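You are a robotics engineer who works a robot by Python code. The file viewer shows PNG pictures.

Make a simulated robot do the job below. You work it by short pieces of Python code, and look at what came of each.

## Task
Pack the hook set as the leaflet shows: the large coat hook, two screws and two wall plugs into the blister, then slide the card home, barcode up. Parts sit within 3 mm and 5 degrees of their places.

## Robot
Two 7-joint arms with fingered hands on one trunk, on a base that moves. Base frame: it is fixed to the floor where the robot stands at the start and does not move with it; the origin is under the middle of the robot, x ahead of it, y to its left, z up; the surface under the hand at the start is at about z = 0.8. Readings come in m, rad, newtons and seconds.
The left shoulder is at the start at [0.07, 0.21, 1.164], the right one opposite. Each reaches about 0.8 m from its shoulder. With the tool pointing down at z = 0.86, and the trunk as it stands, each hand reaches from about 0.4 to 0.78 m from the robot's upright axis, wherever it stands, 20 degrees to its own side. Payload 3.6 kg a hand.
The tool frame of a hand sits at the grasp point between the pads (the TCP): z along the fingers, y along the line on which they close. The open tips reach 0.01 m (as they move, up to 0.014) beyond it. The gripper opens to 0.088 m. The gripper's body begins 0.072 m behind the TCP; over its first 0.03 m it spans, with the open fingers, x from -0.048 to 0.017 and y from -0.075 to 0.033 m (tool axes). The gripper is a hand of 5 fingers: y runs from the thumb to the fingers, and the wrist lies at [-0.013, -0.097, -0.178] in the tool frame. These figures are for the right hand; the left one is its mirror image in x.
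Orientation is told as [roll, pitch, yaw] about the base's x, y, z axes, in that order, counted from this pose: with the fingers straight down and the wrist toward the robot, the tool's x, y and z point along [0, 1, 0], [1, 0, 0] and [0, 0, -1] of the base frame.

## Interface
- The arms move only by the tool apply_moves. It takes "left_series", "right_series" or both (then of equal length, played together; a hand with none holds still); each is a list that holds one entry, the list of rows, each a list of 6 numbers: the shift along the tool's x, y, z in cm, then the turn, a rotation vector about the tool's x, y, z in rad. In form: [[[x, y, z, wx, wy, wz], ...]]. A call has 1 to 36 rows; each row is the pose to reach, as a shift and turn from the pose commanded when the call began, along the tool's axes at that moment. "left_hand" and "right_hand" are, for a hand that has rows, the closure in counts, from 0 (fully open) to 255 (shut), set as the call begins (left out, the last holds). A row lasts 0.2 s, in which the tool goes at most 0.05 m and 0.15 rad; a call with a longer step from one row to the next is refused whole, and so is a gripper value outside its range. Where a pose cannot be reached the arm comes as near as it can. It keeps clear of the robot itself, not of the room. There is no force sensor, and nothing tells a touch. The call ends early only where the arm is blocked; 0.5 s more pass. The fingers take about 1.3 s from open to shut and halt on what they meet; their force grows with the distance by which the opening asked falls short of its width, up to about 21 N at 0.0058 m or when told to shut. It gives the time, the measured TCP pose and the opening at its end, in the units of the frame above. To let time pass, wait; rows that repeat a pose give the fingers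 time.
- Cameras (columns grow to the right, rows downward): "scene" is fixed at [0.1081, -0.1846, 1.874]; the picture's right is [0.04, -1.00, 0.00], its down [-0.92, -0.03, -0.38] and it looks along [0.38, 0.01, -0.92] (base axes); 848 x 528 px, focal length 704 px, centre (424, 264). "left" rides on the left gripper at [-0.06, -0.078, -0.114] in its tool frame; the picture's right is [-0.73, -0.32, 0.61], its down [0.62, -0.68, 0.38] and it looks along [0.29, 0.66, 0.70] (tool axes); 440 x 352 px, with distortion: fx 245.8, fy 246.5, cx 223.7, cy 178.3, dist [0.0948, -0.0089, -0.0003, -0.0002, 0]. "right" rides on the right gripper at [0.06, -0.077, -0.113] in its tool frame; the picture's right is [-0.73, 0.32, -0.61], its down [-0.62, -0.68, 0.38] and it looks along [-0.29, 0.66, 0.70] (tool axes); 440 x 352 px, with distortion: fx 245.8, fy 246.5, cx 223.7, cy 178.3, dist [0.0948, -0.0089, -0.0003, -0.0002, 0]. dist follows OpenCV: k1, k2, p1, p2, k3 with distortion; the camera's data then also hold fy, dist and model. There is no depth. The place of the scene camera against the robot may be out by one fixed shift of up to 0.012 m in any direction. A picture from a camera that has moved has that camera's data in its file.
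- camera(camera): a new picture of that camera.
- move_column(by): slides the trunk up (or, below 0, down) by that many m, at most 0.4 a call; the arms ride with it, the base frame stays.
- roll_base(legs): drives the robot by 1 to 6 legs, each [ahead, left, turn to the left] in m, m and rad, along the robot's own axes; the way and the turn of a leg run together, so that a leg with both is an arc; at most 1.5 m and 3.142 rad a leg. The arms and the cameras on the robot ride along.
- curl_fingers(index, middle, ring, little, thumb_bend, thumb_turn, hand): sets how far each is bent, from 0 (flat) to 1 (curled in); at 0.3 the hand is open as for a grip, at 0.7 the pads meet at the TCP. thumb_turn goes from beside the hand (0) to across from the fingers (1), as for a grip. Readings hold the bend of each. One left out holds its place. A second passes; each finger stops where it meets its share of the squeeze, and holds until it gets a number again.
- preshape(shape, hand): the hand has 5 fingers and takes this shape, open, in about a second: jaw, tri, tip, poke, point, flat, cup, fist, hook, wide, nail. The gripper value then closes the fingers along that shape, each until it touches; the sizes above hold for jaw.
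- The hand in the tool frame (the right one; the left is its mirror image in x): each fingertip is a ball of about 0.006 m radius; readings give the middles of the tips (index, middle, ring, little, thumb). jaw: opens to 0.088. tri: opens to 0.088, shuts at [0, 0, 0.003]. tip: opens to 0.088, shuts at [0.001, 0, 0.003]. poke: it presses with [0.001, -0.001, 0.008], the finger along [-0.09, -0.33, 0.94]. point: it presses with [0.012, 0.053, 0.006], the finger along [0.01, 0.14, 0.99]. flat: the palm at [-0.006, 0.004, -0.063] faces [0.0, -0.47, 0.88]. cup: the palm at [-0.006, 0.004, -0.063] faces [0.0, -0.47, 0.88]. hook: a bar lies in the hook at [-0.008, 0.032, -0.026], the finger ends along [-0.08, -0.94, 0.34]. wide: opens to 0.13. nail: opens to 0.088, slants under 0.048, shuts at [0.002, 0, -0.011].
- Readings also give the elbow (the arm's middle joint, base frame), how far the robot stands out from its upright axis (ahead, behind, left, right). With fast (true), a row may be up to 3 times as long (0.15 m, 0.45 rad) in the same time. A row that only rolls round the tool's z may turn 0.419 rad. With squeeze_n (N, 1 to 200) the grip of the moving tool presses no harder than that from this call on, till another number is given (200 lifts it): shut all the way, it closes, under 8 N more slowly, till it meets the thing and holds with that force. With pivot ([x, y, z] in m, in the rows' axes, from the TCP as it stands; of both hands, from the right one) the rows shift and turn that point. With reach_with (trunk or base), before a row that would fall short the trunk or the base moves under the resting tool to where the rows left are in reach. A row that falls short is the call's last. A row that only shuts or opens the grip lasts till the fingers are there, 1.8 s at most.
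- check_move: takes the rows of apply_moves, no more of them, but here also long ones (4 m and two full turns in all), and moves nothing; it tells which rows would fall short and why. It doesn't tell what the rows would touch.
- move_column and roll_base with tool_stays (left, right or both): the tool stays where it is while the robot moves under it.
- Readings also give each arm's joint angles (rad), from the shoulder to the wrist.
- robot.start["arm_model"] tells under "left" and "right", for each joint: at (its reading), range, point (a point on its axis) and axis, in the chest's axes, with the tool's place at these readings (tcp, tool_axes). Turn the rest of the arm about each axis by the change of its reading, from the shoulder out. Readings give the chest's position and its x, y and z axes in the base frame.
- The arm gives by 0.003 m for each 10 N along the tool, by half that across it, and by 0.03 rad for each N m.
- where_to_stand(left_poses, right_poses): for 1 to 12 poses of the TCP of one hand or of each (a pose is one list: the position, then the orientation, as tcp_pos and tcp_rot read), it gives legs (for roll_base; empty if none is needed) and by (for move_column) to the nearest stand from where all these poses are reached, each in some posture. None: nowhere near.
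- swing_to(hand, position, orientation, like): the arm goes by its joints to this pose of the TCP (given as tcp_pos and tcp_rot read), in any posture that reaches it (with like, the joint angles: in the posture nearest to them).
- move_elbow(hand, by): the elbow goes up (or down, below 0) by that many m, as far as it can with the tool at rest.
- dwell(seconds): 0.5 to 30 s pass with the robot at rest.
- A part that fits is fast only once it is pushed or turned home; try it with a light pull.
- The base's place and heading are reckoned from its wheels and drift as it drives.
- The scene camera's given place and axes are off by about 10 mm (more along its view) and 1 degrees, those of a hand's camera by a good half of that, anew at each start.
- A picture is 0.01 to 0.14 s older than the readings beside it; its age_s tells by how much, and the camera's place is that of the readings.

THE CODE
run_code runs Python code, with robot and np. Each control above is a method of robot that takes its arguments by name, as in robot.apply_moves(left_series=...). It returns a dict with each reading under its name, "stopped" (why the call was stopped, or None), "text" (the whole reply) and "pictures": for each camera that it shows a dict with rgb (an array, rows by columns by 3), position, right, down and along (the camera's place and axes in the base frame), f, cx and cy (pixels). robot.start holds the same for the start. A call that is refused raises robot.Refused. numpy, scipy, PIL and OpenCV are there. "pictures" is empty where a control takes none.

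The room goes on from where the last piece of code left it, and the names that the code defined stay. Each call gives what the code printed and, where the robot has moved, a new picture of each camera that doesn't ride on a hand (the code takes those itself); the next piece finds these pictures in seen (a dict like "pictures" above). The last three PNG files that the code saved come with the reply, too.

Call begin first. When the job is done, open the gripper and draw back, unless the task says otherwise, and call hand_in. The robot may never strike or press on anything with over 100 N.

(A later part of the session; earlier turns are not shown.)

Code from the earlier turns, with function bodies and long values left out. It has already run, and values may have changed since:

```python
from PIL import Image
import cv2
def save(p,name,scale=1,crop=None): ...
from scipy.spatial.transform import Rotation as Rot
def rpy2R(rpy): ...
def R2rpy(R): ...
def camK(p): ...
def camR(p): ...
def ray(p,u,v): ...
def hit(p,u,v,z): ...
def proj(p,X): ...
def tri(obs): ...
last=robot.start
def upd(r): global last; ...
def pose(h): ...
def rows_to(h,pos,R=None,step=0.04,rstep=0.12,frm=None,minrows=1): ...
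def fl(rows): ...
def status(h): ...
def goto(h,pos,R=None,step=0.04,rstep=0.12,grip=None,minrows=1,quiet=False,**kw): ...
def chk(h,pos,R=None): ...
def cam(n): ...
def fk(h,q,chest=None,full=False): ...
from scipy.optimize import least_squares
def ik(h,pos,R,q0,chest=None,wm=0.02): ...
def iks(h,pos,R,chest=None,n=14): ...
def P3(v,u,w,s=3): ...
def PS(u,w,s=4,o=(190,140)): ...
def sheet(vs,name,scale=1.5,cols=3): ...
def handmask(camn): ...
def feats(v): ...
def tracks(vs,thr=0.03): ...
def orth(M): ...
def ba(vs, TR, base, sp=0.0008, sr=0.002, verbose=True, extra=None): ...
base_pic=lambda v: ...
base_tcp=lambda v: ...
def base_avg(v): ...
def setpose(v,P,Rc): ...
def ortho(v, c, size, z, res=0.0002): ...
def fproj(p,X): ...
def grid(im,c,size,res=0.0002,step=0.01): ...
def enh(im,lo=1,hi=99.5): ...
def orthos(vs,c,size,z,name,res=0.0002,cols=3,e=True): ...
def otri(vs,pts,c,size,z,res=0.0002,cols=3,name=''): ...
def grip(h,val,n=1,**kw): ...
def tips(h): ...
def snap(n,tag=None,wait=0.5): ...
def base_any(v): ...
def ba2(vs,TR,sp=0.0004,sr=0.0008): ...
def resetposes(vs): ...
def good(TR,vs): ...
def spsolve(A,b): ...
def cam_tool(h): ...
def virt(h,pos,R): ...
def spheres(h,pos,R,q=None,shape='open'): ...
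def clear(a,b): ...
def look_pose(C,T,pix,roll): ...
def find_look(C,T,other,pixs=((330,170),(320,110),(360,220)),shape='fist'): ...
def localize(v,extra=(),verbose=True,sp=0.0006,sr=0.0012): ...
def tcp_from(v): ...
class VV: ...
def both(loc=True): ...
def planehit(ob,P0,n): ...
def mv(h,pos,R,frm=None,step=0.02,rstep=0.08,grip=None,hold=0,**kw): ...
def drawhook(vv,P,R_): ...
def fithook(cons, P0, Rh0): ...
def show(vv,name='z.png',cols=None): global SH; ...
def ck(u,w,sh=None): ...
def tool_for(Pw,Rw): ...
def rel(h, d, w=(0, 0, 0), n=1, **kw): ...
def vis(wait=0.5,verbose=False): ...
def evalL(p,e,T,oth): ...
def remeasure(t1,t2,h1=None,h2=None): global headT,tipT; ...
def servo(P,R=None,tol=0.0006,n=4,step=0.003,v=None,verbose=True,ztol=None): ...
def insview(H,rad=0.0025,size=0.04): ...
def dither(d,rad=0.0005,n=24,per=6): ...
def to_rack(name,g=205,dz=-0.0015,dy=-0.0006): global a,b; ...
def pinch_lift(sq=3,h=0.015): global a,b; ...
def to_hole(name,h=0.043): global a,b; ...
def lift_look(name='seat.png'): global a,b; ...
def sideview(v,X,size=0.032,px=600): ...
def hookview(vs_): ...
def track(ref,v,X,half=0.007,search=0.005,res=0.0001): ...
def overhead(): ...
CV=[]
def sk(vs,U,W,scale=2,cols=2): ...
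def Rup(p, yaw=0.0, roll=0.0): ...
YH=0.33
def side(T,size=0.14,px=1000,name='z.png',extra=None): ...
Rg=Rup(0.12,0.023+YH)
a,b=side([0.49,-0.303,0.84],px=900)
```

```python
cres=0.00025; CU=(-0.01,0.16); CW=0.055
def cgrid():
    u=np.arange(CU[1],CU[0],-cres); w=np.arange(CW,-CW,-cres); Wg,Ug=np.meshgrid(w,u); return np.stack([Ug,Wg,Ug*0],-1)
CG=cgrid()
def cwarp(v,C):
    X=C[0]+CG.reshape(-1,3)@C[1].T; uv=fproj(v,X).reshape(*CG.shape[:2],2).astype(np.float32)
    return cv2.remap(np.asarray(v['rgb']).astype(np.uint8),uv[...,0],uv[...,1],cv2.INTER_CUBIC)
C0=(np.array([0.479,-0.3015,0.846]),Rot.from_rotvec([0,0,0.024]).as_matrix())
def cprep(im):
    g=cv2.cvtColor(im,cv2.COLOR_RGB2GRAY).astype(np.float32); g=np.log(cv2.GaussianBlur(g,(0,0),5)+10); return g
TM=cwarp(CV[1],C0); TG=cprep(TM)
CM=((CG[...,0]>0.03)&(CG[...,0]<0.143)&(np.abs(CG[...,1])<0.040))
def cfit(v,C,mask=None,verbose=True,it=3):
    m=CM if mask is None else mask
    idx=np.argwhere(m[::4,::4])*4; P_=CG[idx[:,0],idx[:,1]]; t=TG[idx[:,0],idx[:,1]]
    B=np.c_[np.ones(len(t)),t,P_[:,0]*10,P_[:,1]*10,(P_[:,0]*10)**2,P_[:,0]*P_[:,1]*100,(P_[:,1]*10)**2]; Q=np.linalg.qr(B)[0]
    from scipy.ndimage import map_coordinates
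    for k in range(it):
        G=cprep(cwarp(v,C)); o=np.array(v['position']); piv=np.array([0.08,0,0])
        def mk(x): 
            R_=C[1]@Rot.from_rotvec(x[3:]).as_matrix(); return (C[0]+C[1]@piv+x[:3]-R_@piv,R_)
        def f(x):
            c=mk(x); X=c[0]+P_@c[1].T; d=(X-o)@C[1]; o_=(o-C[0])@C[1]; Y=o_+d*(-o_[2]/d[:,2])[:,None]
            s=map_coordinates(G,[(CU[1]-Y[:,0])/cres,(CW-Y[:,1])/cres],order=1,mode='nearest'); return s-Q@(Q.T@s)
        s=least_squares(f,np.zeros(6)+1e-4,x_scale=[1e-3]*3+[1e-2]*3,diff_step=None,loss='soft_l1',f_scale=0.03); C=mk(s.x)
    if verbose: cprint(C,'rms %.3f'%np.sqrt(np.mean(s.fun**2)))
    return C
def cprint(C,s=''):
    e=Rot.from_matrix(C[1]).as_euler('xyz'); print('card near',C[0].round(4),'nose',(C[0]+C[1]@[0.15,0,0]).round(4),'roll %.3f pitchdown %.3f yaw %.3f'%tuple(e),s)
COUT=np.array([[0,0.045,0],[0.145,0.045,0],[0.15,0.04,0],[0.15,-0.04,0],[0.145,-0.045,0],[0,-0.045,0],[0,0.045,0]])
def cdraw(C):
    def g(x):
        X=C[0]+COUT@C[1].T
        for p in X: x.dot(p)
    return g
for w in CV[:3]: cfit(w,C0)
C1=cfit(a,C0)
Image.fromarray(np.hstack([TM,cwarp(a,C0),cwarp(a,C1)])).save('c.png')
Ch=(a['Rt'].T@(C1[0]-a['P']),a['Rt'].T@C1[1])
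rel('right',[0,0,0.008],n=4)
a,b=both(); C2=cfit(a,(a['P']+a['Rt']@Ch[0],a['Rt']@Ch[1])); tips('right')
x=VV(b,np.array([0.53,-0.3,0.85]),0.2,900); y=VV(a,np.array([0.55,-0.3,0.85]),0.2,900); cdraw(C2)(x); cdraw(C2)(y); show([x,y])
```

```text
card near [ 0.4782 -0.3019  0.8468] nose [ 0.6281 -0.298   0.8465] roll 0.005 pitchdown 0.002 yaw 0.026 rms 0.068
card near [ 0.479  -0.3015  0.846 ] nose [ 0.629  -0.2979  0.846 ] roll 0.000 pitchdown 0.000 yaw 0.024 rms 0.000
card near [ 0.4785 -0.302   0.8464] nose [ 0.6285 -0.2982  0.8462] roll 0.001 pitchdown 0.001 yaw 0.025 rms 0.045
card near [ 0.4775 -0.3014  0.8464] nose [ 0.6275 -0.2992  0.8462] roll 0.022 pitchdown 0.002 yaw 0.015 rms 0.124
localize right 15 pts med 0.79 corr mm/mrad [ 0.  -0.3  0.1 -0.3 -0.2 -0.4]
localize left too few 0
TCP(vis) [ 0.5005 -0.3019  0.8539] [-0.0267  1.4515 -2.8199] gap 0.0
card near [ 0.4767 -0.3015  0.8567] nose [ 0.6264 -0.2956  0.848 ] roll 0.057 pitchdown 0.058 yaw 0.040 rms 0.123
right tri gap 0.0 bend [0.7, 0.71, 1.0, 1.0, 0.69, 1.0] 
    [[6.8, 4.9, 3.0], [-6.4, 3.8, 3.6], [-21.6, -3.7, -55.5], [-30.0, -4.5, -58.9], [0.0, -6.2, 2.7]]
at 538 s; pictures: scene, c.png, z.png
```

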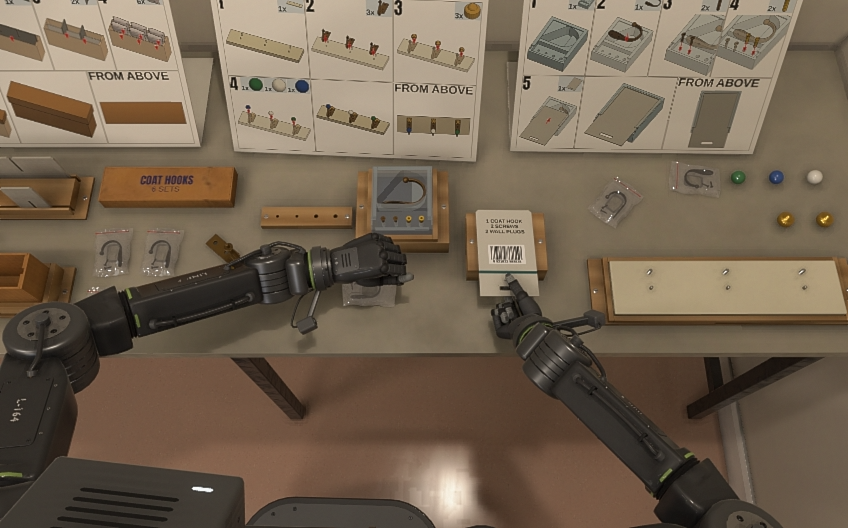

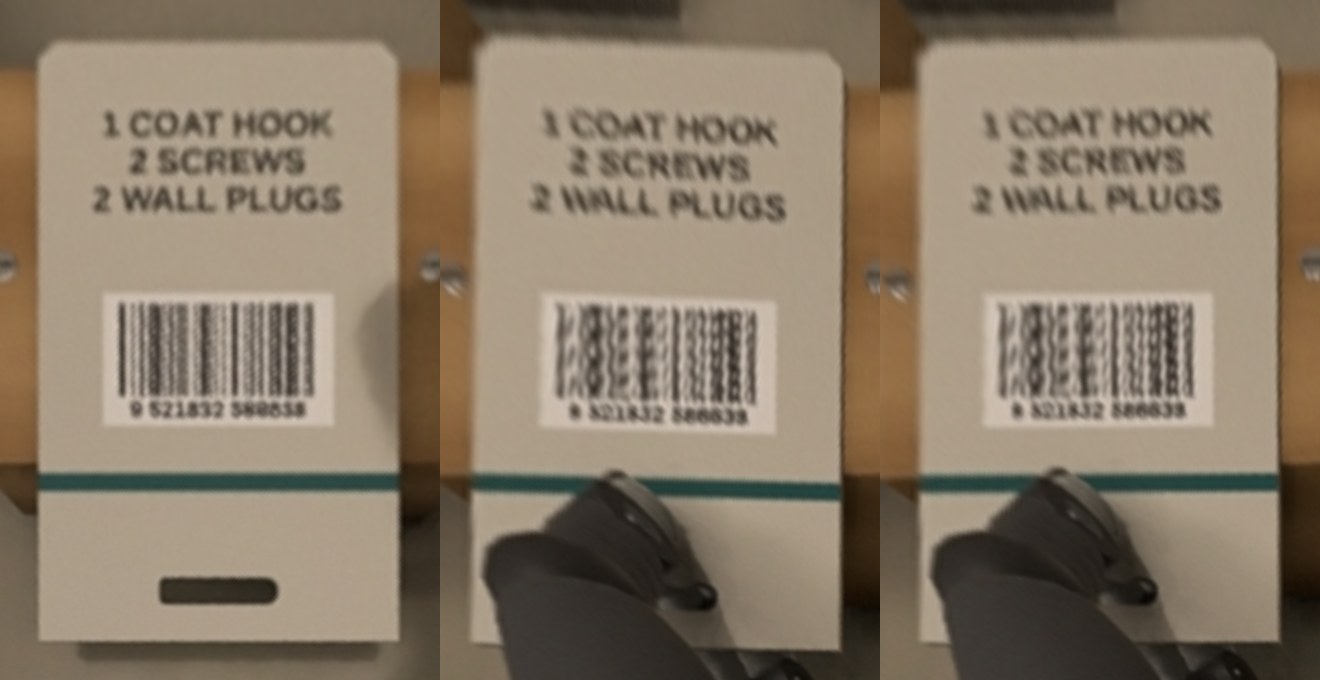

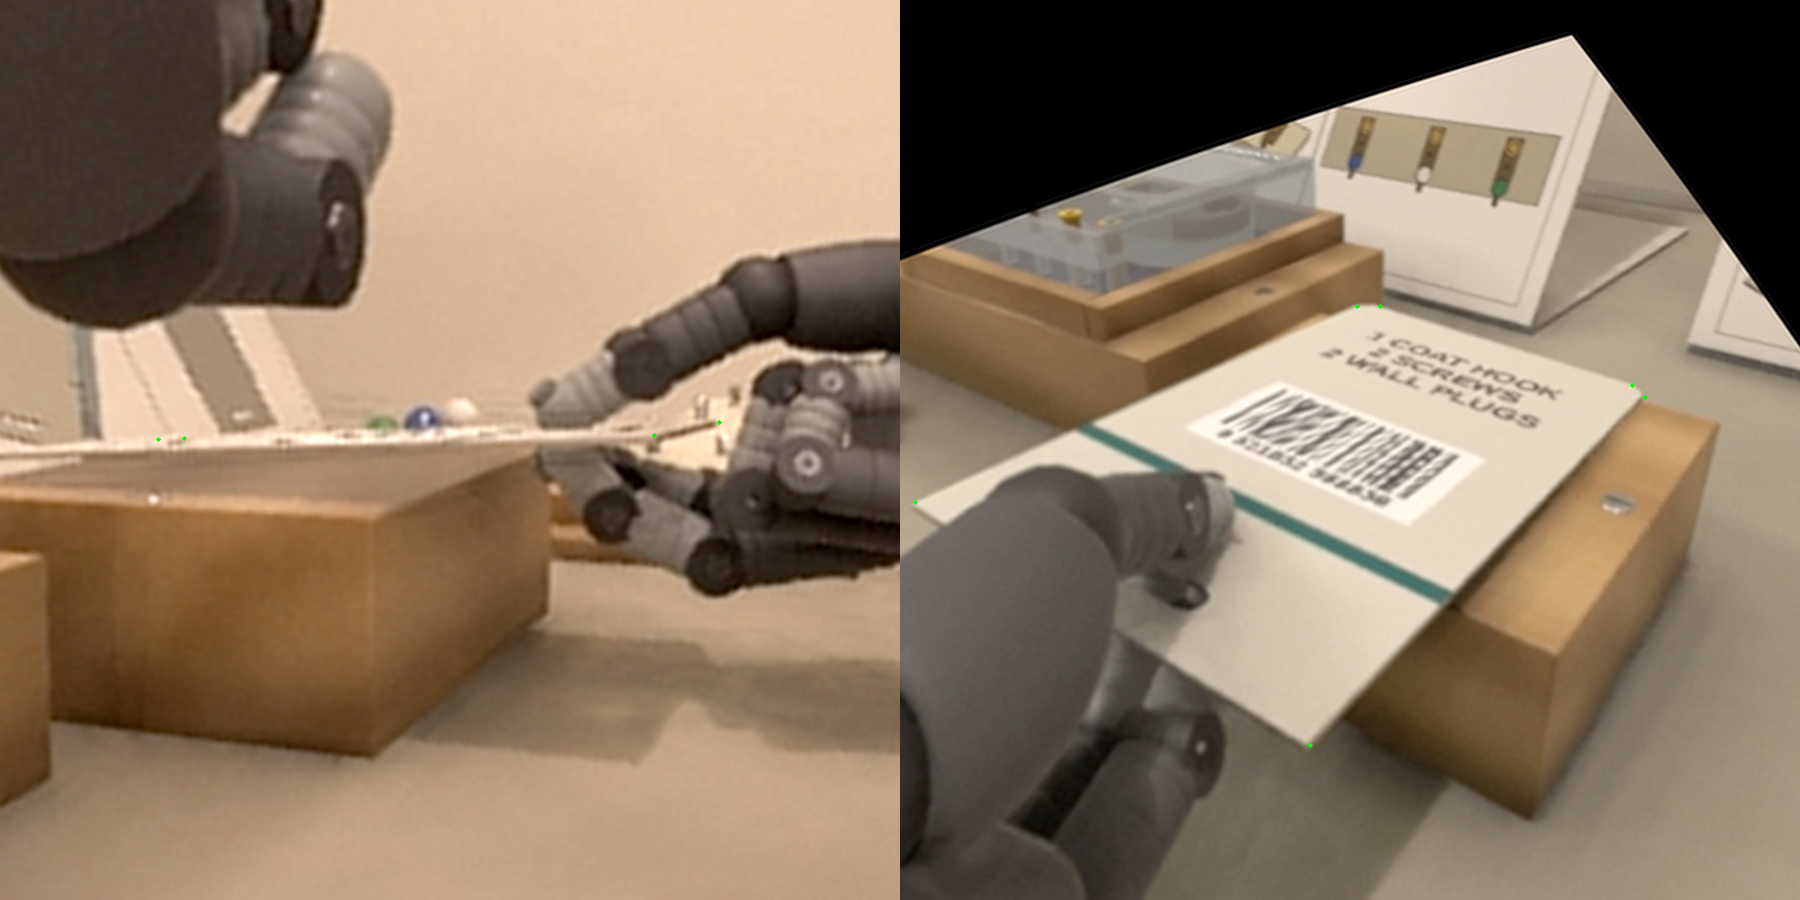

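```python
CM=CM&~((CG[...,0]<0.049)&(CG[...,1]>-0.024)&(CG[...,1]<0.032))
def card(a,verbose=True,mask=None):
    global Ch
    C=cfit(a,(a['P']+a['Rt']@Ch[0],a['Rt']@Ch[1]),verbose=verbose,mask=mask); Ch=(a['Rt'].T@(C[0]-a['P']),a['Rt'].T@C[1]); a['C']=C
    if verbose: print('   in hand: grasp at',(Ch[1].T@(np.array([0,0,0.003])-Ch[0])*1000).round(1),'rel',Rot.from_matrix(Rup(0)@Ch[1]).as_euler('xyz').round(3))
    return C
card(a)
grip('right',255,squeeze_n=12)
mv('right',pose('right')[0]+[0,0,0.006],Rup(-0.02,0.023+YH),rstep=0.025,step=0.002)
a,b=both(); C2=card(a); tips('right')
x=VV(b,np.array([0.53,-0.3,0.85]),0.2,900); y=VV(a,np.array([0.55,-0.3,0.85]),0.2,900); cdraw(C2)(x); cdraw(C2)(y); show([x,y])
```

```text
card near [ 0.4763 -0.3016  0.8568] nose [ 0.6259 -0.2959  0.8483] roll 0.052 pitchdown 0.057 yaw 0.038 rms 0.033
   in hand: grasp at [27.1 -0.4 -1.7] rel [ 0.085 -0.058 -0.31 ]
localize right 79 pts med 0.45 corr mm/mrad [-0.3 -0.  -0.  -1.5  0.1  0.7]
localize left too few 0
TCP(vis) [ 0.502  -0.3023  0.8587] [3.0771 1.5494 0.2863] gap 0.0
card near [ 0.4775 -0.3019  0.8582] nose [ 0.6269 -0.2957  0.8697] roll 0.119 pitchdown -0.077 yaw 0.042 rms 0.031
   in hand: grasp at [27.3 -0.6 -1.4] rel [ 0.114 -0.056 -0.309]
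right tri gap 0.0 bend [0.7, 0.71, 1.0, 1.0, 0.71, 1.0] 
    [[6.8, 4.9, 3.0], [-7.8, 2.4, 3.0], [-20.6, -3.4, -54.9], [-30.0, -4.5, -58.9], [-0.3, -4.7, 1.9]]
at 541 s; pictures: scene, z.png
```

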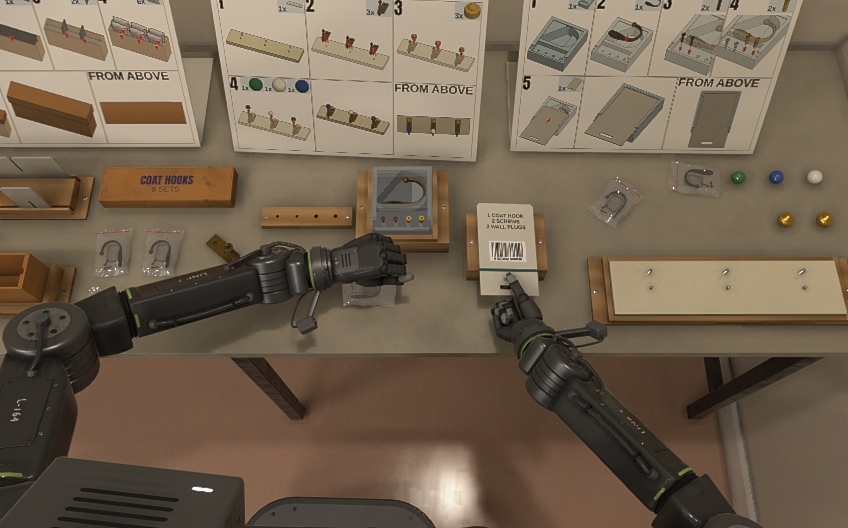

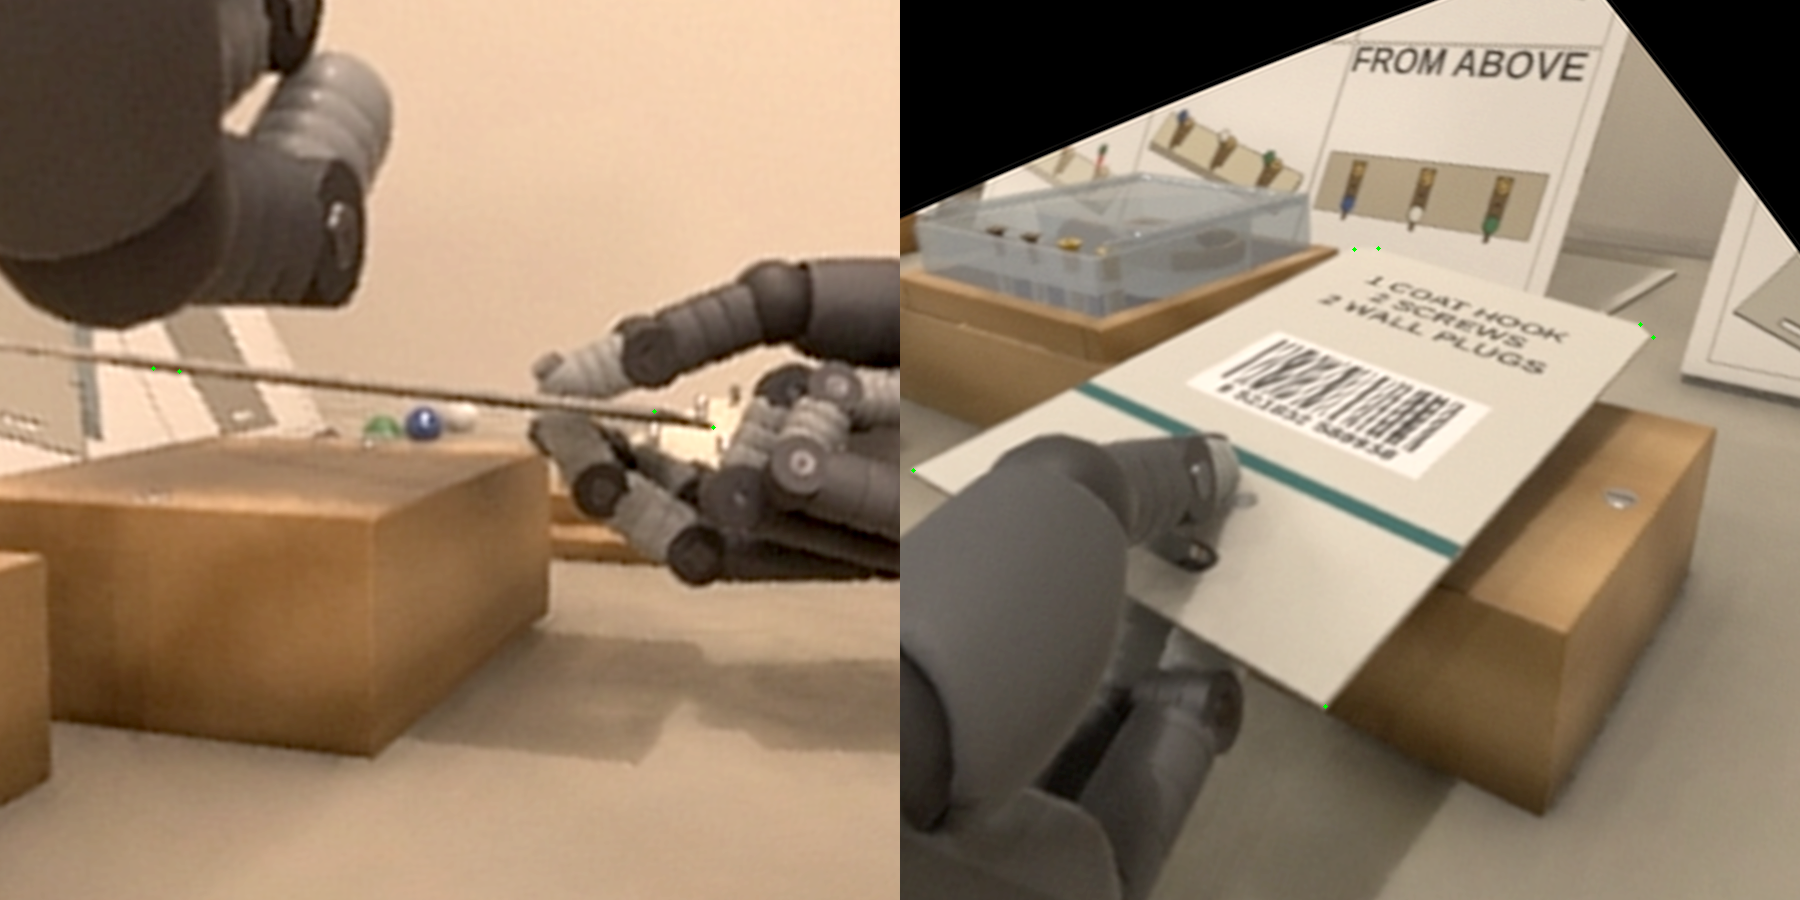

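```python
def Rc(roll=0,pitch=0,yaw=0.023): return Rot.from_euler('xyz',[roll,pitch,yaw]).as_matrix()
def hand_for(nose,Rcard):
    # hand pose that puts the card's nose centre (top face) at nose with the orientation Rcard
    Rh=Rcard@Ch[1].T; near=np.array(nose)-Rcard@[0.15,0,0]; return near-Rh@Ch[0],Rh
P_,R_=hand_for([0.628,-0.298,0.868],Rc())
mv('right',P_,R_,rstep=0.025,step=0.003)
for i in range(4):
    a=vis(wait=1.0); card(a); tips('right')
print(last['right_joint angles'])
```

```text
card near [ 0.4758 -0.3013  0.8691] nose [ 0.6258 -0.3009  0.87  ] roll -0.018 pitchdown -0.006 yaw 0.003 rms 0.034
   in hand: grasp at [27.8 -0.  -2.1] rel [ 0.096 -0.062 -0.328]
right tri gap 0.0 bend [0.71, 0.71, 1.0, 1.0, 0.7, 1.0] 
    [[6.2, 3.2, 3.5], [-6.7, 2.4, 3.5], [-20.6, -3.4, -54.9], [-30.0, -4.5, -58.9], [-0.3, -4.7, 1.9]]
card near [ 0.4761 -0.301   0.8692] nose [ 0.626  -0.3028  0.8703] roll -0.048 pitchdown -0.008 yaw -0.012 rms 0.035
   in hand: grasp at [27.7  0.2 -2.2] rel [ 0.066 -0.061 -0.343]
right tri gap 0.0 bend [0.71, 0.71, 1.0, 1.0, 0.7, 1.0] 
    [[7.6, 3.8, 2.9], [-6.7, 2.4, 3.5], [-20.6, -3.4, -54.9], [-30.0, -4.5, -58.9], [-0.3, -4.7, 1.9]]
card near [ 0.4764 -0.3019  0.8695] nose [ 0.6264 -0.3001  0.8683] roll -0.015 pitchdown 0.007 yaw 0.012 rms 0.033
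   in hand: grasp at [27.3  0.3 -2.1] rel [ 0.099 -0.049 -0.318]
right tri gap 0.0 bend [0.7, 0.71, 1.0, 1.0, 0.7, 1.0] 
    [[6.9, 4.7, 3.1], [-4.4, 3.2, 2.7], [-20.6, -3.4, -54.9], [-30.0, -4.5, -58.9], [0.8, -6.0, 2.6]]
card near [ 0.4767 -0.302   0.8697] nose [ 0.6267 -0.2978  0.8669] roll 0.003 pitchdown 0.018 yaw 0.028 rms 0.034
   in hand: grasp at [27.1  0.  -2. ] rel [ 0.115 -0.04  -0.301]
right tri gap 0.0 bend [0.7, 0.71, 1.0, 1.0, 0.7, 1.0] 
    [[6.9, 4.7, 3.1], [-6.6, 2.5, 3.4], [-20.6, -3.4, -54.9], [-30.0, -4.5, -58.9], [0.8, -6.0, 2.6]]
[0.161, 1.292, -0.668, 2.117, 0.429, -0.628, -2.396]
at 547 s; pictures: scene
```

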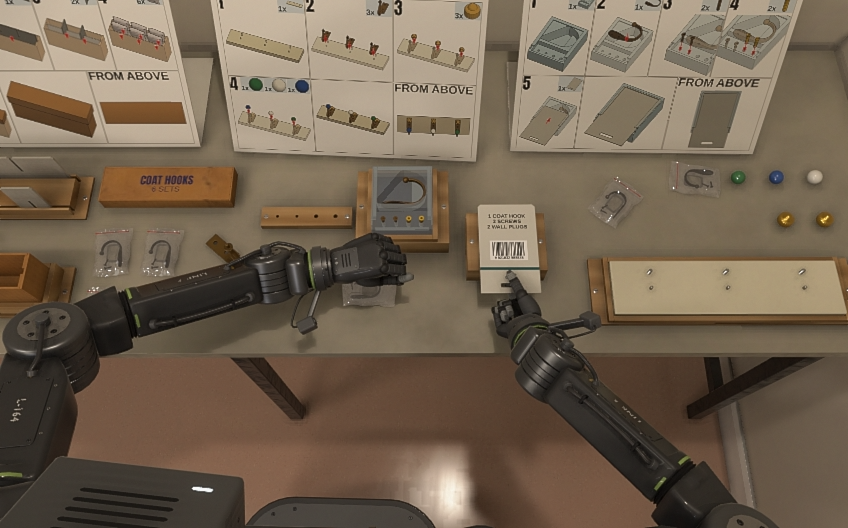

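```python
rel('right',[0,0,-0.010],n=4)
def series(n=8,wait=0):
    out=[]; a0=vis(wait=0.5)
    for i in range(n):
        a=snap('right',wait=wait); setpose(a,a0['position'],camR(a0).T); a['P']=a0['P']; a['Rt']=a0['Rt']; out.append(a)
    res=[]
    for a in out:
        C=card(a,verbose=False); res.append(np.r_[Rot.from_matrix(C[1]).as_euler('xyz'),C[0]+C[1]@[0.15,0,0],(Ch[1].T@(np.array([0,0,0.003])-Ch[0])*1000)[:2]])
    res=np.array(res); print(res.round(4)); print('std',res.std(0).round(4)); return res
np.set_printoptions(suppress=True,linewidth=160)
r12=series(6)
grip('right',255,squeeze_n=200); upd(robot.dwell(seconds=1)); tips('right')
r200=series(6,wait=0.5); tips('right')
```

```text
[[ 0.0391  0.0202  0.0109  0.6271 -0.2997  0.8554 27.2227  0.222 ]
 [ 0.0394  0.0205  0.0113  0.627  -0.2997  0.8554 27.2766  0.3003]
 [ 0.0395  0.0206  0.0116  0.6269 -0.2997  0.8554 27.3433  0.325 ]
 [ 0.0395  0.0204  0.0117  0.627  -0.2997  0.8554 27.2812  0.315 ]
 [ 0.0397  0.0206  0.0117  0.627  -0.2997  0.8554 27.2884  0.3059]
 [ 0.0398  0.0204  0.0118  0.627  -0.2997  0.8554 27.28    0.3242]]
std [0.0002 0.0001 0.0003 0.     0.     0.     0.035  0.0354]
right tri gap 0.0 bend [0.7, 0.71, 1.0, 1.0, 0.72, 1.0] 
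    [[8.2, 3.6, 3.5], [-8.6, 4.3, 3.7], [-20.6, -3.4, -54.9], [-30.0, -4.5, -58.9], [0.2, -3.6, 2.1]]
[[ 0.0577 -0.0309  0.0237  0.6264 -0.2974  0.8612 27.7902 -0.5896]
 [ 0.0387 -0.0154 -0.0097  0.6273 -0.3025  0.8596 26.9391  0.4293]
 [ 0.0711 -0.0004  0.0268  0.6274 -0.2974  0.857  26.8341 -0.1218]
 [-0.0329 -0.0394  0.0098  0.627  -0.3     0.8628 27.1276  0.4833]
 [ 0.051  -0.0064  0.0093  0.6272 -0.2995  0.8583 27.1146 -0.1791]
 [ 0.0773  0.0077  0.0141  0.627  -0.2982  0.8564 27.3001 -0.9565]]
std [0.0366 0.0166 0.0119 0.0003 0.0018 0.0023 0.3086 0.5135]
right tri gap 0.0 bend [0.71, 0.71, 1.0, 1.0, 0.71, 1.0] 
    [[3.5, 5.3, 3.5], [-7.2, 2.7, 3.5], [-20.6, -3.4, -54.9], [-30.0, -4.5, -58.9], [-0.3, -4.2, 2.6]]
at 554 s; pictures: scene
```

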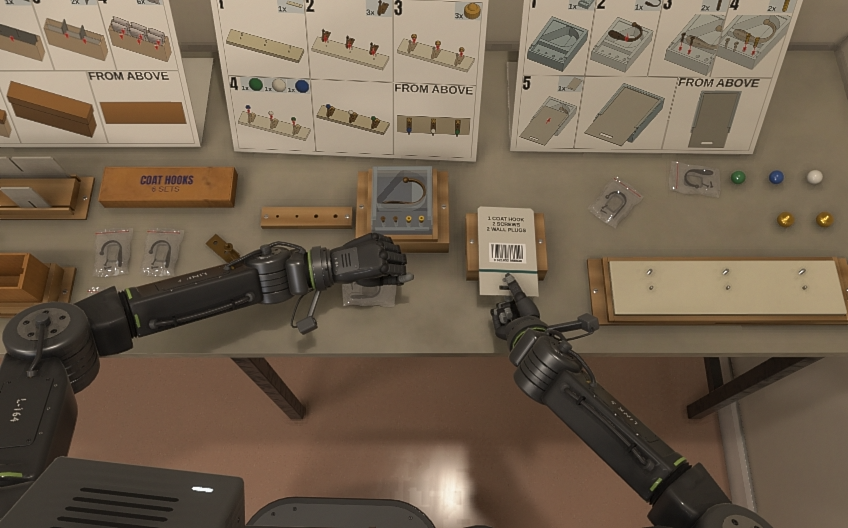

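```python
grip('right',255,squeeze_n=6); upd(robot.dwell(seconds=1)); tips('right')
r6=series(6,wait=0.5); tips('right')
grip('right',255,squeeze_n=3.5); upd(robot.dwell(seconds=1)); tips('right')
r3=series(6,wait=0.5); tips('right')
```

```text
right tri gap 0.0 bend [0.7, 0.71, 1.0, 1.0, 0.7, 1.0] 
    [[6.8, 5.5, 3.3], [-7.3, 3.6, 4.2], [-20.6, -3.4, -54.9], [-30.0, -4.5, -58.9], [-1.2, -6.0, 3.0]]
[[-0.051   0.075   0.0352  0.6271 -0.2955  0.8487 26.7075 -1.0797]
 [-0.0511  0.0757  0.0356  0.627  -0.2955  0.8488 26.8615 -0.9978]
 [-0.0506  0.076   0.0362  0.6269 -0.2956  0.8488 26.9246 -0.896 ]
 [-0.0365  0.0791  0.037   0.627  -0.2959  0.8483 26.7761 -0.4551]
 [-0.0359  0.0797  0.0376  0.627  -0.2959  0.8483 26.8317 -0.4095]
 [-0.0356  0.0798  0.0383  0.6269 -0.2959  0.8483 26.9037 -0.3037]]
std [0.0075 0.002  0.0011 0.0001 0.0002 0.0002 0.0744 0.3088]
right tri gap 0.0 bend [0.7, 0.7, 1.0, 1.0, 0.7, 1.0] 
    [[6.8, 5.5, 3.3], [-7.3, 3.6, 4.2], [-20.6, -3.4, -54.9], [-30.0, -4.5, -58.9], [0.7, -6.1, 1.9]]
right tri gap 0.0 bend [0.7, 0.71, 1.0, 1.0, 0.7, 1.0] 
    [[6.9, 4.7, 3.6], [-7.0, 4.4, 3.6], [-20.2, -4.4, -52.3], [-31.1, -6.1, -57.0], [-0.1, -5.9, 2.7]]
[[-0.0321  0.0916  0.0494  0.6273 -0.2939  0.8467 26.496  -0.8063]
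 [-0.031   0.0921  0.0508  0.6272 -0.2939  0.8468 26.629  -0.628 ]
 [-0.0308  0.0929  0.0512  0.627  -0.2939  0.8468 26.7962 -0.5219]
 [-0.0305  0.0928  0.0514  0.627  -0.294   0.8468 26.8107 -0.4705]
 [-0.0306  0.0931  0.0515  0.627  -0.294   0.8469 26.8503 -0.4257]
 [-0.0305  0.0935  0.0511  0.6269 -0.2941  0.8469 26.9549 -0.4071]]
std [0.0006 0.0006 0.0007 0.0001 0.0001 0.0001 0.151  0.1382]
right tri gap 0.0 bend [0.7, 0.71, 1.0, 1.0, 0.7, 1.0] 
    [[6.9, 4.7, 3.6], [-7.0, 4.4, 3.6], [-20.2, -4.4, -52.3], [-31.1, -6.1, -57.0], [-0.1, -5.9, 2.7]]
at 565 s; pictures: scene
```

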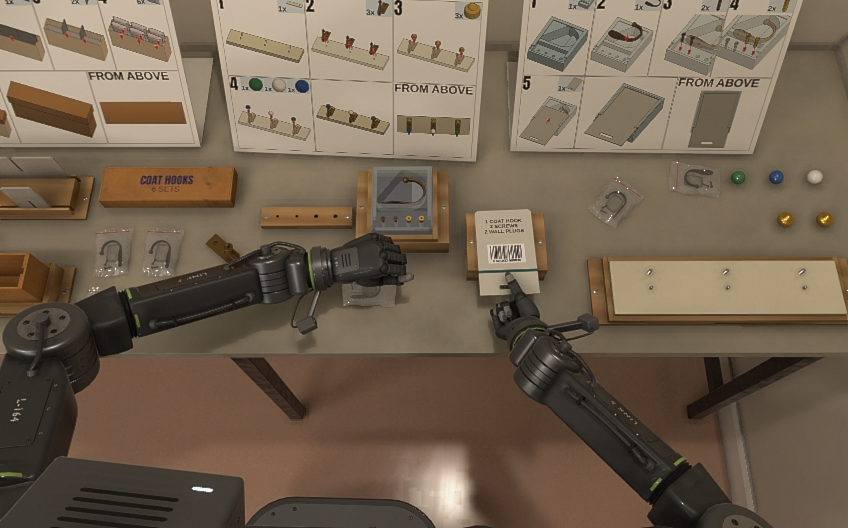

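```python
grip('right',255,squeeze_n=7.5); upd(robot.dwell(seconds=1))
a=vis(); card(a)
P_,R_=hand_for([0.628,-0.298,0.864],Rc())
mv('right',P_,R_,rstep=0.025,step=0.003)
r7=series(10,wait=0.7); tips('right'); print(last['right_joint angles']); status('right')
```

```text
card near [ 0.4773 -0.3019  0.8602] nose [ 0.6268 -0.2956  0.8492] roll -0.042 pitchdown 0.074 yaw 0.042 rms 0.035
   in hand: grasp at [27.1  0.1 -1.9] rel [ 0.069  0.015 -0.281]
[[-0.0023 -0.0053  0.0266  0.6268 -0.2971  0.8626 26.9764 -0.0534]
 [-0.0304 -0.0188 -0.0042  0.6266 -0.3012  0.8646 27.1682  0.3098]
 [-0.0333 -0.0204 -0.008   0.6267 -0.3017  0.8648 27.0996  0.3231]
 [-0.0164 -0.0179 -0.0049  0.6276 -0.3005  0.8637 26.1967 -0.4952]
 [ 0.0126 -0.0061  0.007   0.6274 -0.2988  0.8624 26.4692 -0.7536]
 [ 0.0133 -0.0054  0.0086  0.6272 -0.2989  0.8624 26.6749 -0.5061]
 [ 0.0141 -0.0051  0.0095  0.6271 -0.2988  0.8624 26.744  -0.4386]
 [ 0.0065 -0.0101  0.009   0.6269 -0.2988  0.8631 26.9475 -0.5133]
 [ 0.0065 -0.0107  0.0082  0.627  -0.2988  0.8631 26.8201 -0.6569]
 [ 0.0065 -0.0107  0.0087  0.627  -0.2988  0.8631 26.806  -0.6116]]
std [0.0171 0.0057 0.0094 0.0003 0.0013 0.0008 0.2775 0.3716]
right tri gap 0.0 bend [0.7, 0.7, 1.0, 1.0, 0.7, 1.0] 
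    [[8.3, 5.4, 3.3], [-7.5, 4.1, 4.4], [-20.9, -4.5, -54.9], [-30.8, -3.5, -59.2], [-0.2, -5.3, 2.7]]
[0.052, 1.253, -0.607, 2.093, 0.25, -0.548, -2.272]
right pos [ 0.5029 -0.3008  0.8616] rpy [ 1.515  1.496 -1.318] gap 0.0 t 575.7 stopped None
at 576 s; pictures: scene
```

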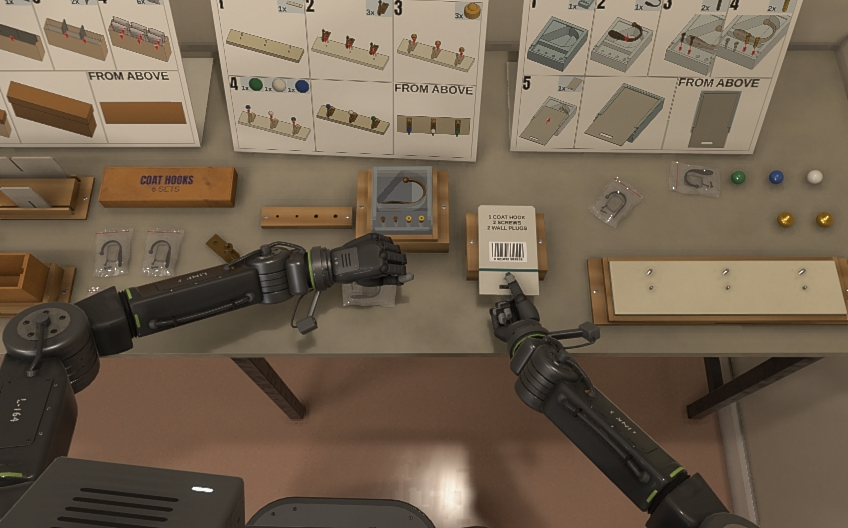

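```python
goto('left',[0.52,-0.07,0.94],rpy2R([0.15,-0.88,-1.5]),step=0.02)
goto('left',[0.654,-0.056,0.925],rpy2R([0.15,-0.82,-1.45]),step=0.02)
a,b=both(); card(a)
x=VV(b,np.array([0.598,-0.133,0.865]),0.07,900); y=VV(a,np.array([0.598,-0.133,0.865]),0.12,900)
for X in [(0.598,-0.1035),(0.5985,-0.1231),(0.599,-0.144),(0.5999,-0.164)]:
    x.dot(np.r_[X,0.8664]); y.dot(np.r_[X,0.8664])
show([x,y])
```

```text
left pos [ 0.5202 -0.0703  0.9393] rpy [ 0.154 -0.886 -1.502] gap 0.0 t 577.8 stopped None
left pos [ 0.655  -0.0564  0.9246] rpy [ 0.139 -0.818 -1.445] gap 0.0 t 579.7 stopped None
localize right 66 pts med 0.41 corr mm/mrad [-0.4  0.1 -0.3 -1.4  0.6  0.9]
localize left 22 pts med 0.47 corr mm/mrad [ 0.1  0.5 -0.7  0.8  0.9  0.2]
TCP(vis) [ 0.5013 -0.3012  0.8604] [ 1.5144  1.497  -1.3192] gap 0.0
card near [ 0.4776 -0.3003  0.8617] nose [ 0.6275 -0.295   0.8633] roll 0.013 pitchdown -0.011 yaw 0.035 rms 0.036
   in hand: grasp at [26.5 -0.9 -1.5] rel [ 0.086  0.005 -0.273]
at 580 s; pictures: scene, z.png
```

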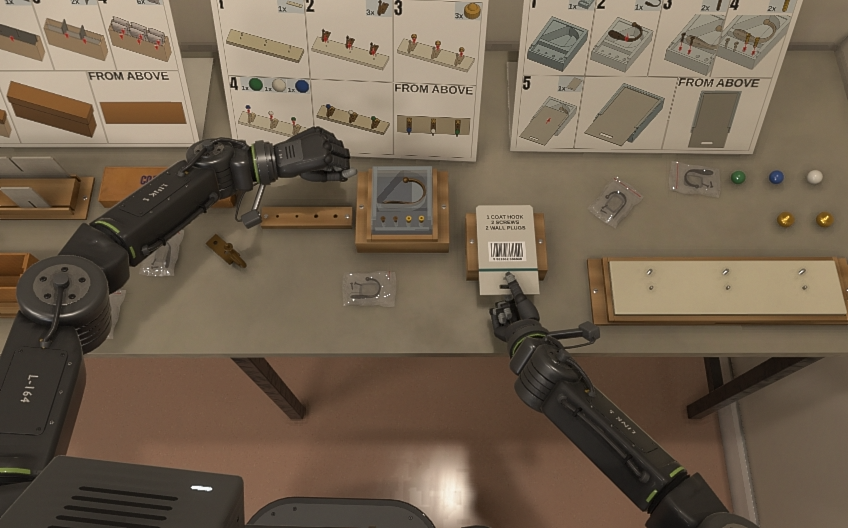

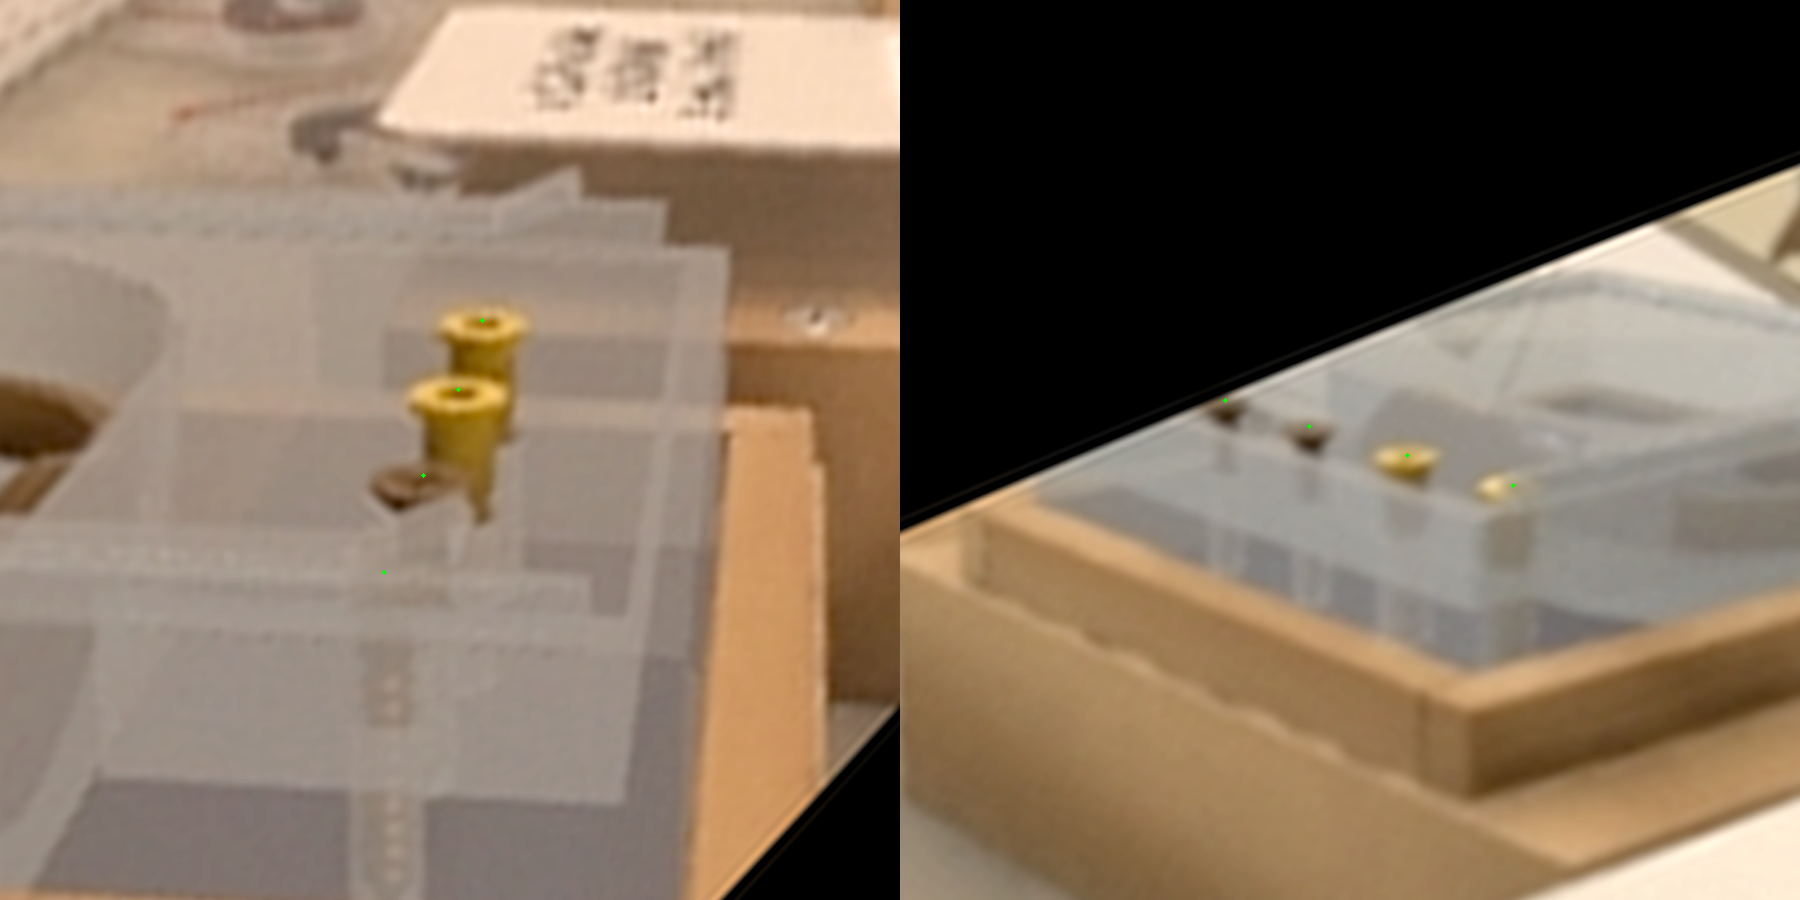

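```python
def yc(x): return -0.1333+0.023*(x-0.599)
P1,R1=hand_for([0.60,-0.29,0.895],Rc())
P2,R2=hand_for([0.578,yc(0.578),0.892],Rc())
P3,R3=hand_for([0.584,yc(0.584),0.870],Rc())
chk('right',P2,R2); chk('right',P3,R3)
q,e,m=ik('right',P3,R3,np.array([0.6,1.0,-1.3,2.3,0,-1.0,-1.9])); print(q.round(2),e,m)
mv('right',P1,R1,step=0.005)
a=vis(); card(a)
P2,R2=hand_for([0.578,yc(0.578),0.892],Rc())
mv('right',P2,R2,step=0.008)
a,b=both(); C=card(a); print(last['right_joint angles'],last['right_elbow'],last['chest position']); status('left')
x=VV(b,np.array([0.585,-0.133,0.875]),0.09,900); y=VV(a,np.array([0.59,-0.133,0.875]),0.14,900); cdraw(C)(x); cdraw(C)(y); show([x,y])
```

```text
every row is in reach
right fingertips at the last pose, as now bent (base frame): [[0.457, -0.145, 0.886], [0.453, -0.131, 0.886], [0.393, -0.135, 0.893], [0.386, -0.126, 0.893], [0.454, -0.138, 0.896]]
every row is in reach
right fingertips at the last pose, as now bent (base frame): [[0.463, -0.145, 0.864], [0.459, -0.13, 0.864], [0.399, -0.134, 0.871], [0.392, -0.126, 0.871], [0.46, -0.138, 0.874]]
[ 0.58  0.95 -1.31  2.31 -0.08 -1.15 -1.96] 0.0003689154528622063 0.20071646127863563
card near [ 0.4478 -0.295   0.895 ] nose [ 0.5978 -0.2965  0.8952] roll -0.050 pitchdown -0.001 yaw -0.010 rms 0.039
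   in hand: grasp at [27.4  0.2 -2.1] rel [ 0.036  0.005 -0.308]
localize right 43 pts med 0.41 corr mm/mrad [-0.   0.  -0.1 -2.  -0.   0.5]
localize left 20 pts med 0.40 corr mm/mrad [ 0.   0.4 -0.8  0.8  0.8  0.2]
TCP(vis) [ 0.4527 -0.1358  0.8866] [ 1.3822  1.5305 -1.4341] gap 0.0
card near [ 0.4298 -0.1347  0.8877] nose [ 0.5798 -0.1304  0.8859] roll 0.033 pitchdown 0.012 yaw 0.029 rms 0.038
   in hand: grasp at [25.7 -0.9 -0.8] rel [ 0.074  0.016 -0.296]
[0.166, 0.838, -0.803, 2.377, 0.014, -1.122, -2.304] [0.1274, -0.4237, 0.952] [0.0034, -0.0006, 1.1664]
left pos [ 0.6551 -0.056   0.9246] rpy [ 0.141 -0.818 -1.445] gap 0.0 t 588.0 stopped None
at 588 s; pictures: scene, z.png
```

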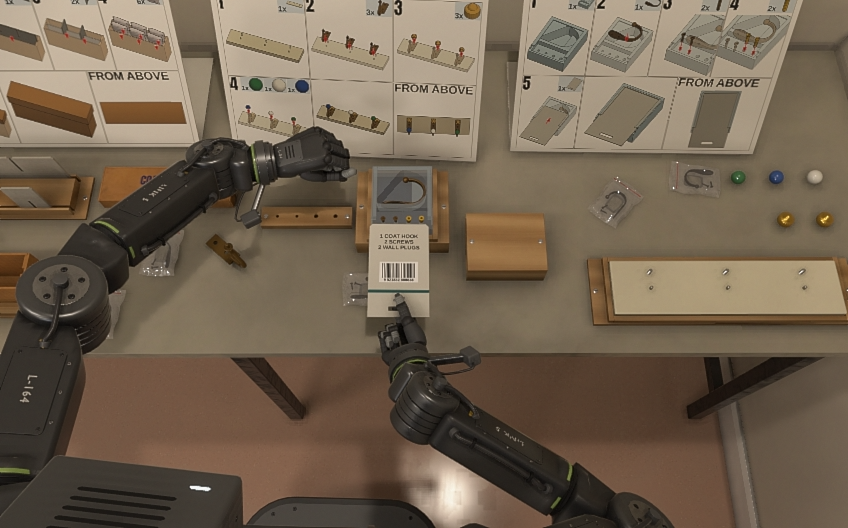

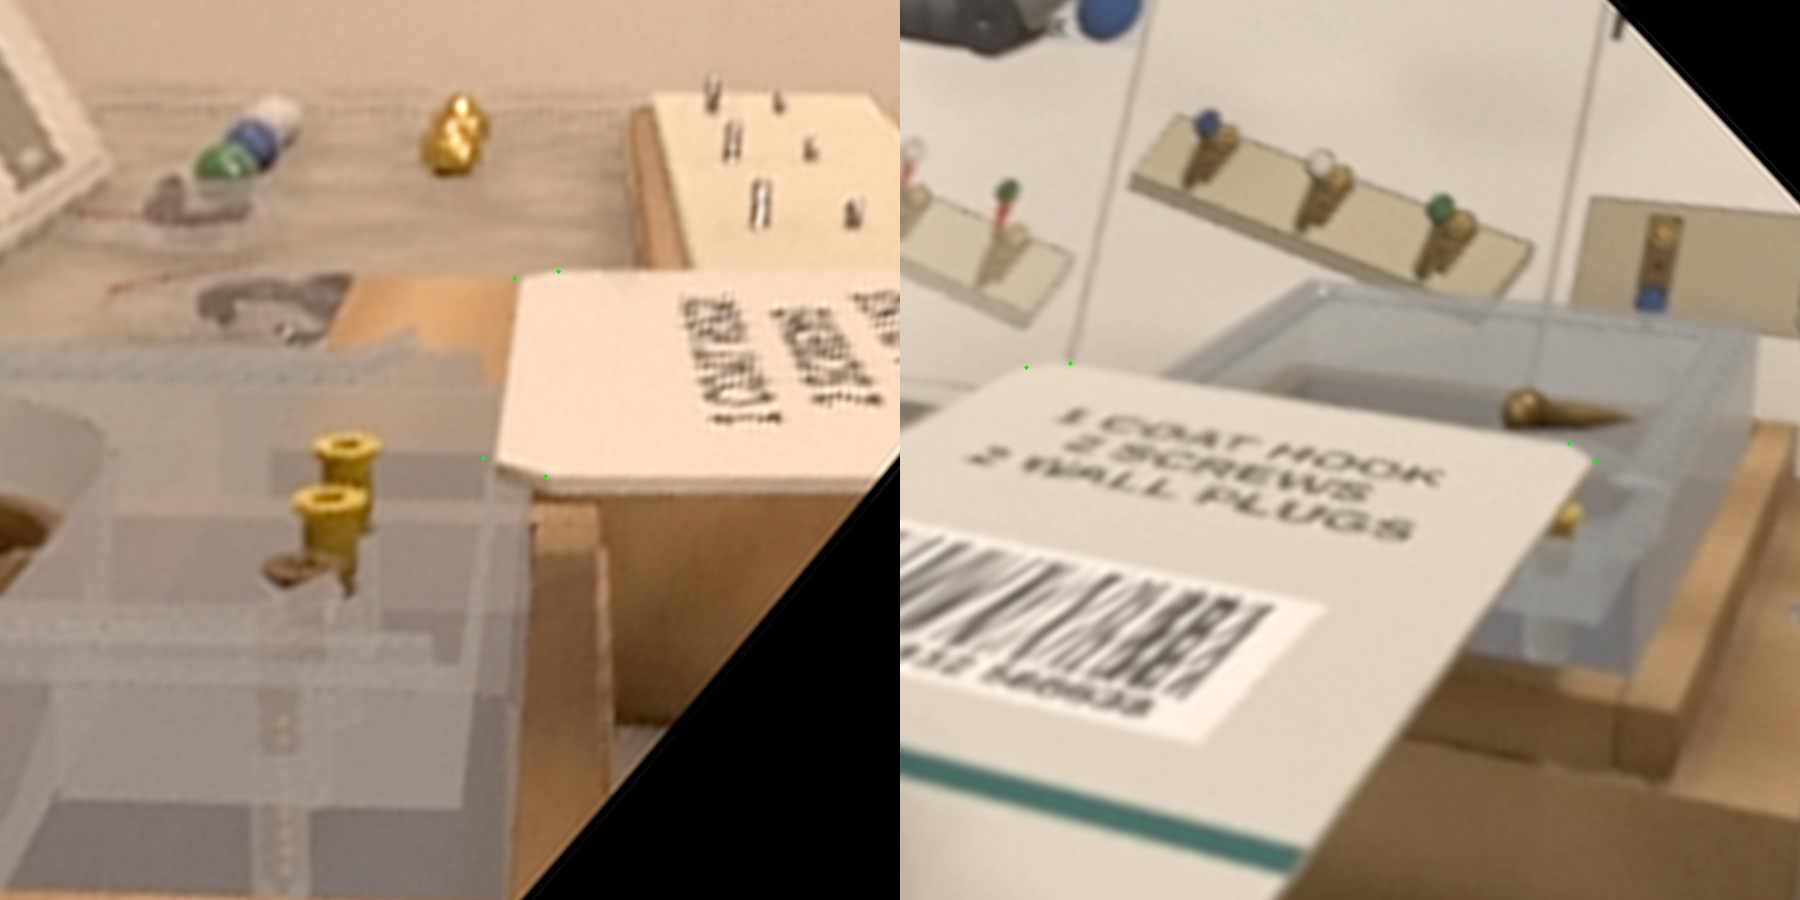

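```python
def look(T=(0.588,-0.133,0.872),s1=0.06,s2=0.12,mask=None):
    a,b=both(); C=card(a,mask=mask); n=C[0]+C[1]@[0.15,0,0]; print('   lateral err nose %.1f near %.1f mm'%((n[1]-yc(n[0]))*1000,(C[0][1]-yc(C[0][0]))*1000))
    x=VV(b,np.array(T),s1,900); y=VV(a,np.array(T),s2,900); cdraw(C)(x); cdraw(C)(y); show([x,y]); return a,b,C
def cmove(a,nose,Rcard,step=0.002,rstep=0.02):
    P_,R_=hand_for(nose,Rcard); d=P_-a['P']; w=Rot.from_matrix(R_@a['Rt'].T).as_rotvec()
    n=int(max(1,np.ceil(np.linalg.norm(d)/step),np.ceil(np.linalg.norm(w)/rstep))); print('move',(d*1000).round(1),w.round(3),n)
    return rel('right',d,w,n=n)
cmove(a,[0.5835,yc(0.5835),0.877],Rc(roll=0.01,pitch=0.01))
a,b,C=look()
```

```text
move [ 3.7 -2.6 -9.1] [-0.023 -0.002 -0.006] 6
localize right 42 pts med 0.61 corr mm/mrad [ 0.2  0.2 -0.2 -1.7  0.1  0.3]
localize left 21 pts med 0.42 corr mm/mrad [ 0.   0.4 -0.8  0.4  0.8  0.3]
TCP(vis) [ 0.4561 -0.1408  0.8786] [ 1.2967  1.5067 -1.5266] gap 0.0
card near [ 0.4319 -0.1409  0.8803] nose [ 0.5816 -0.1326  0.8812] roll 0.006 pitchdown -0.006 yaw 0.056 rms 0.035
   in hand: grasp at [27.1 -0.5 -2. ] rel [ 0.07  -0.007 -0.263]
   lateral err nose 1.1 near -3.8 mm
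at 590 s; pictures: scene, z.png
```

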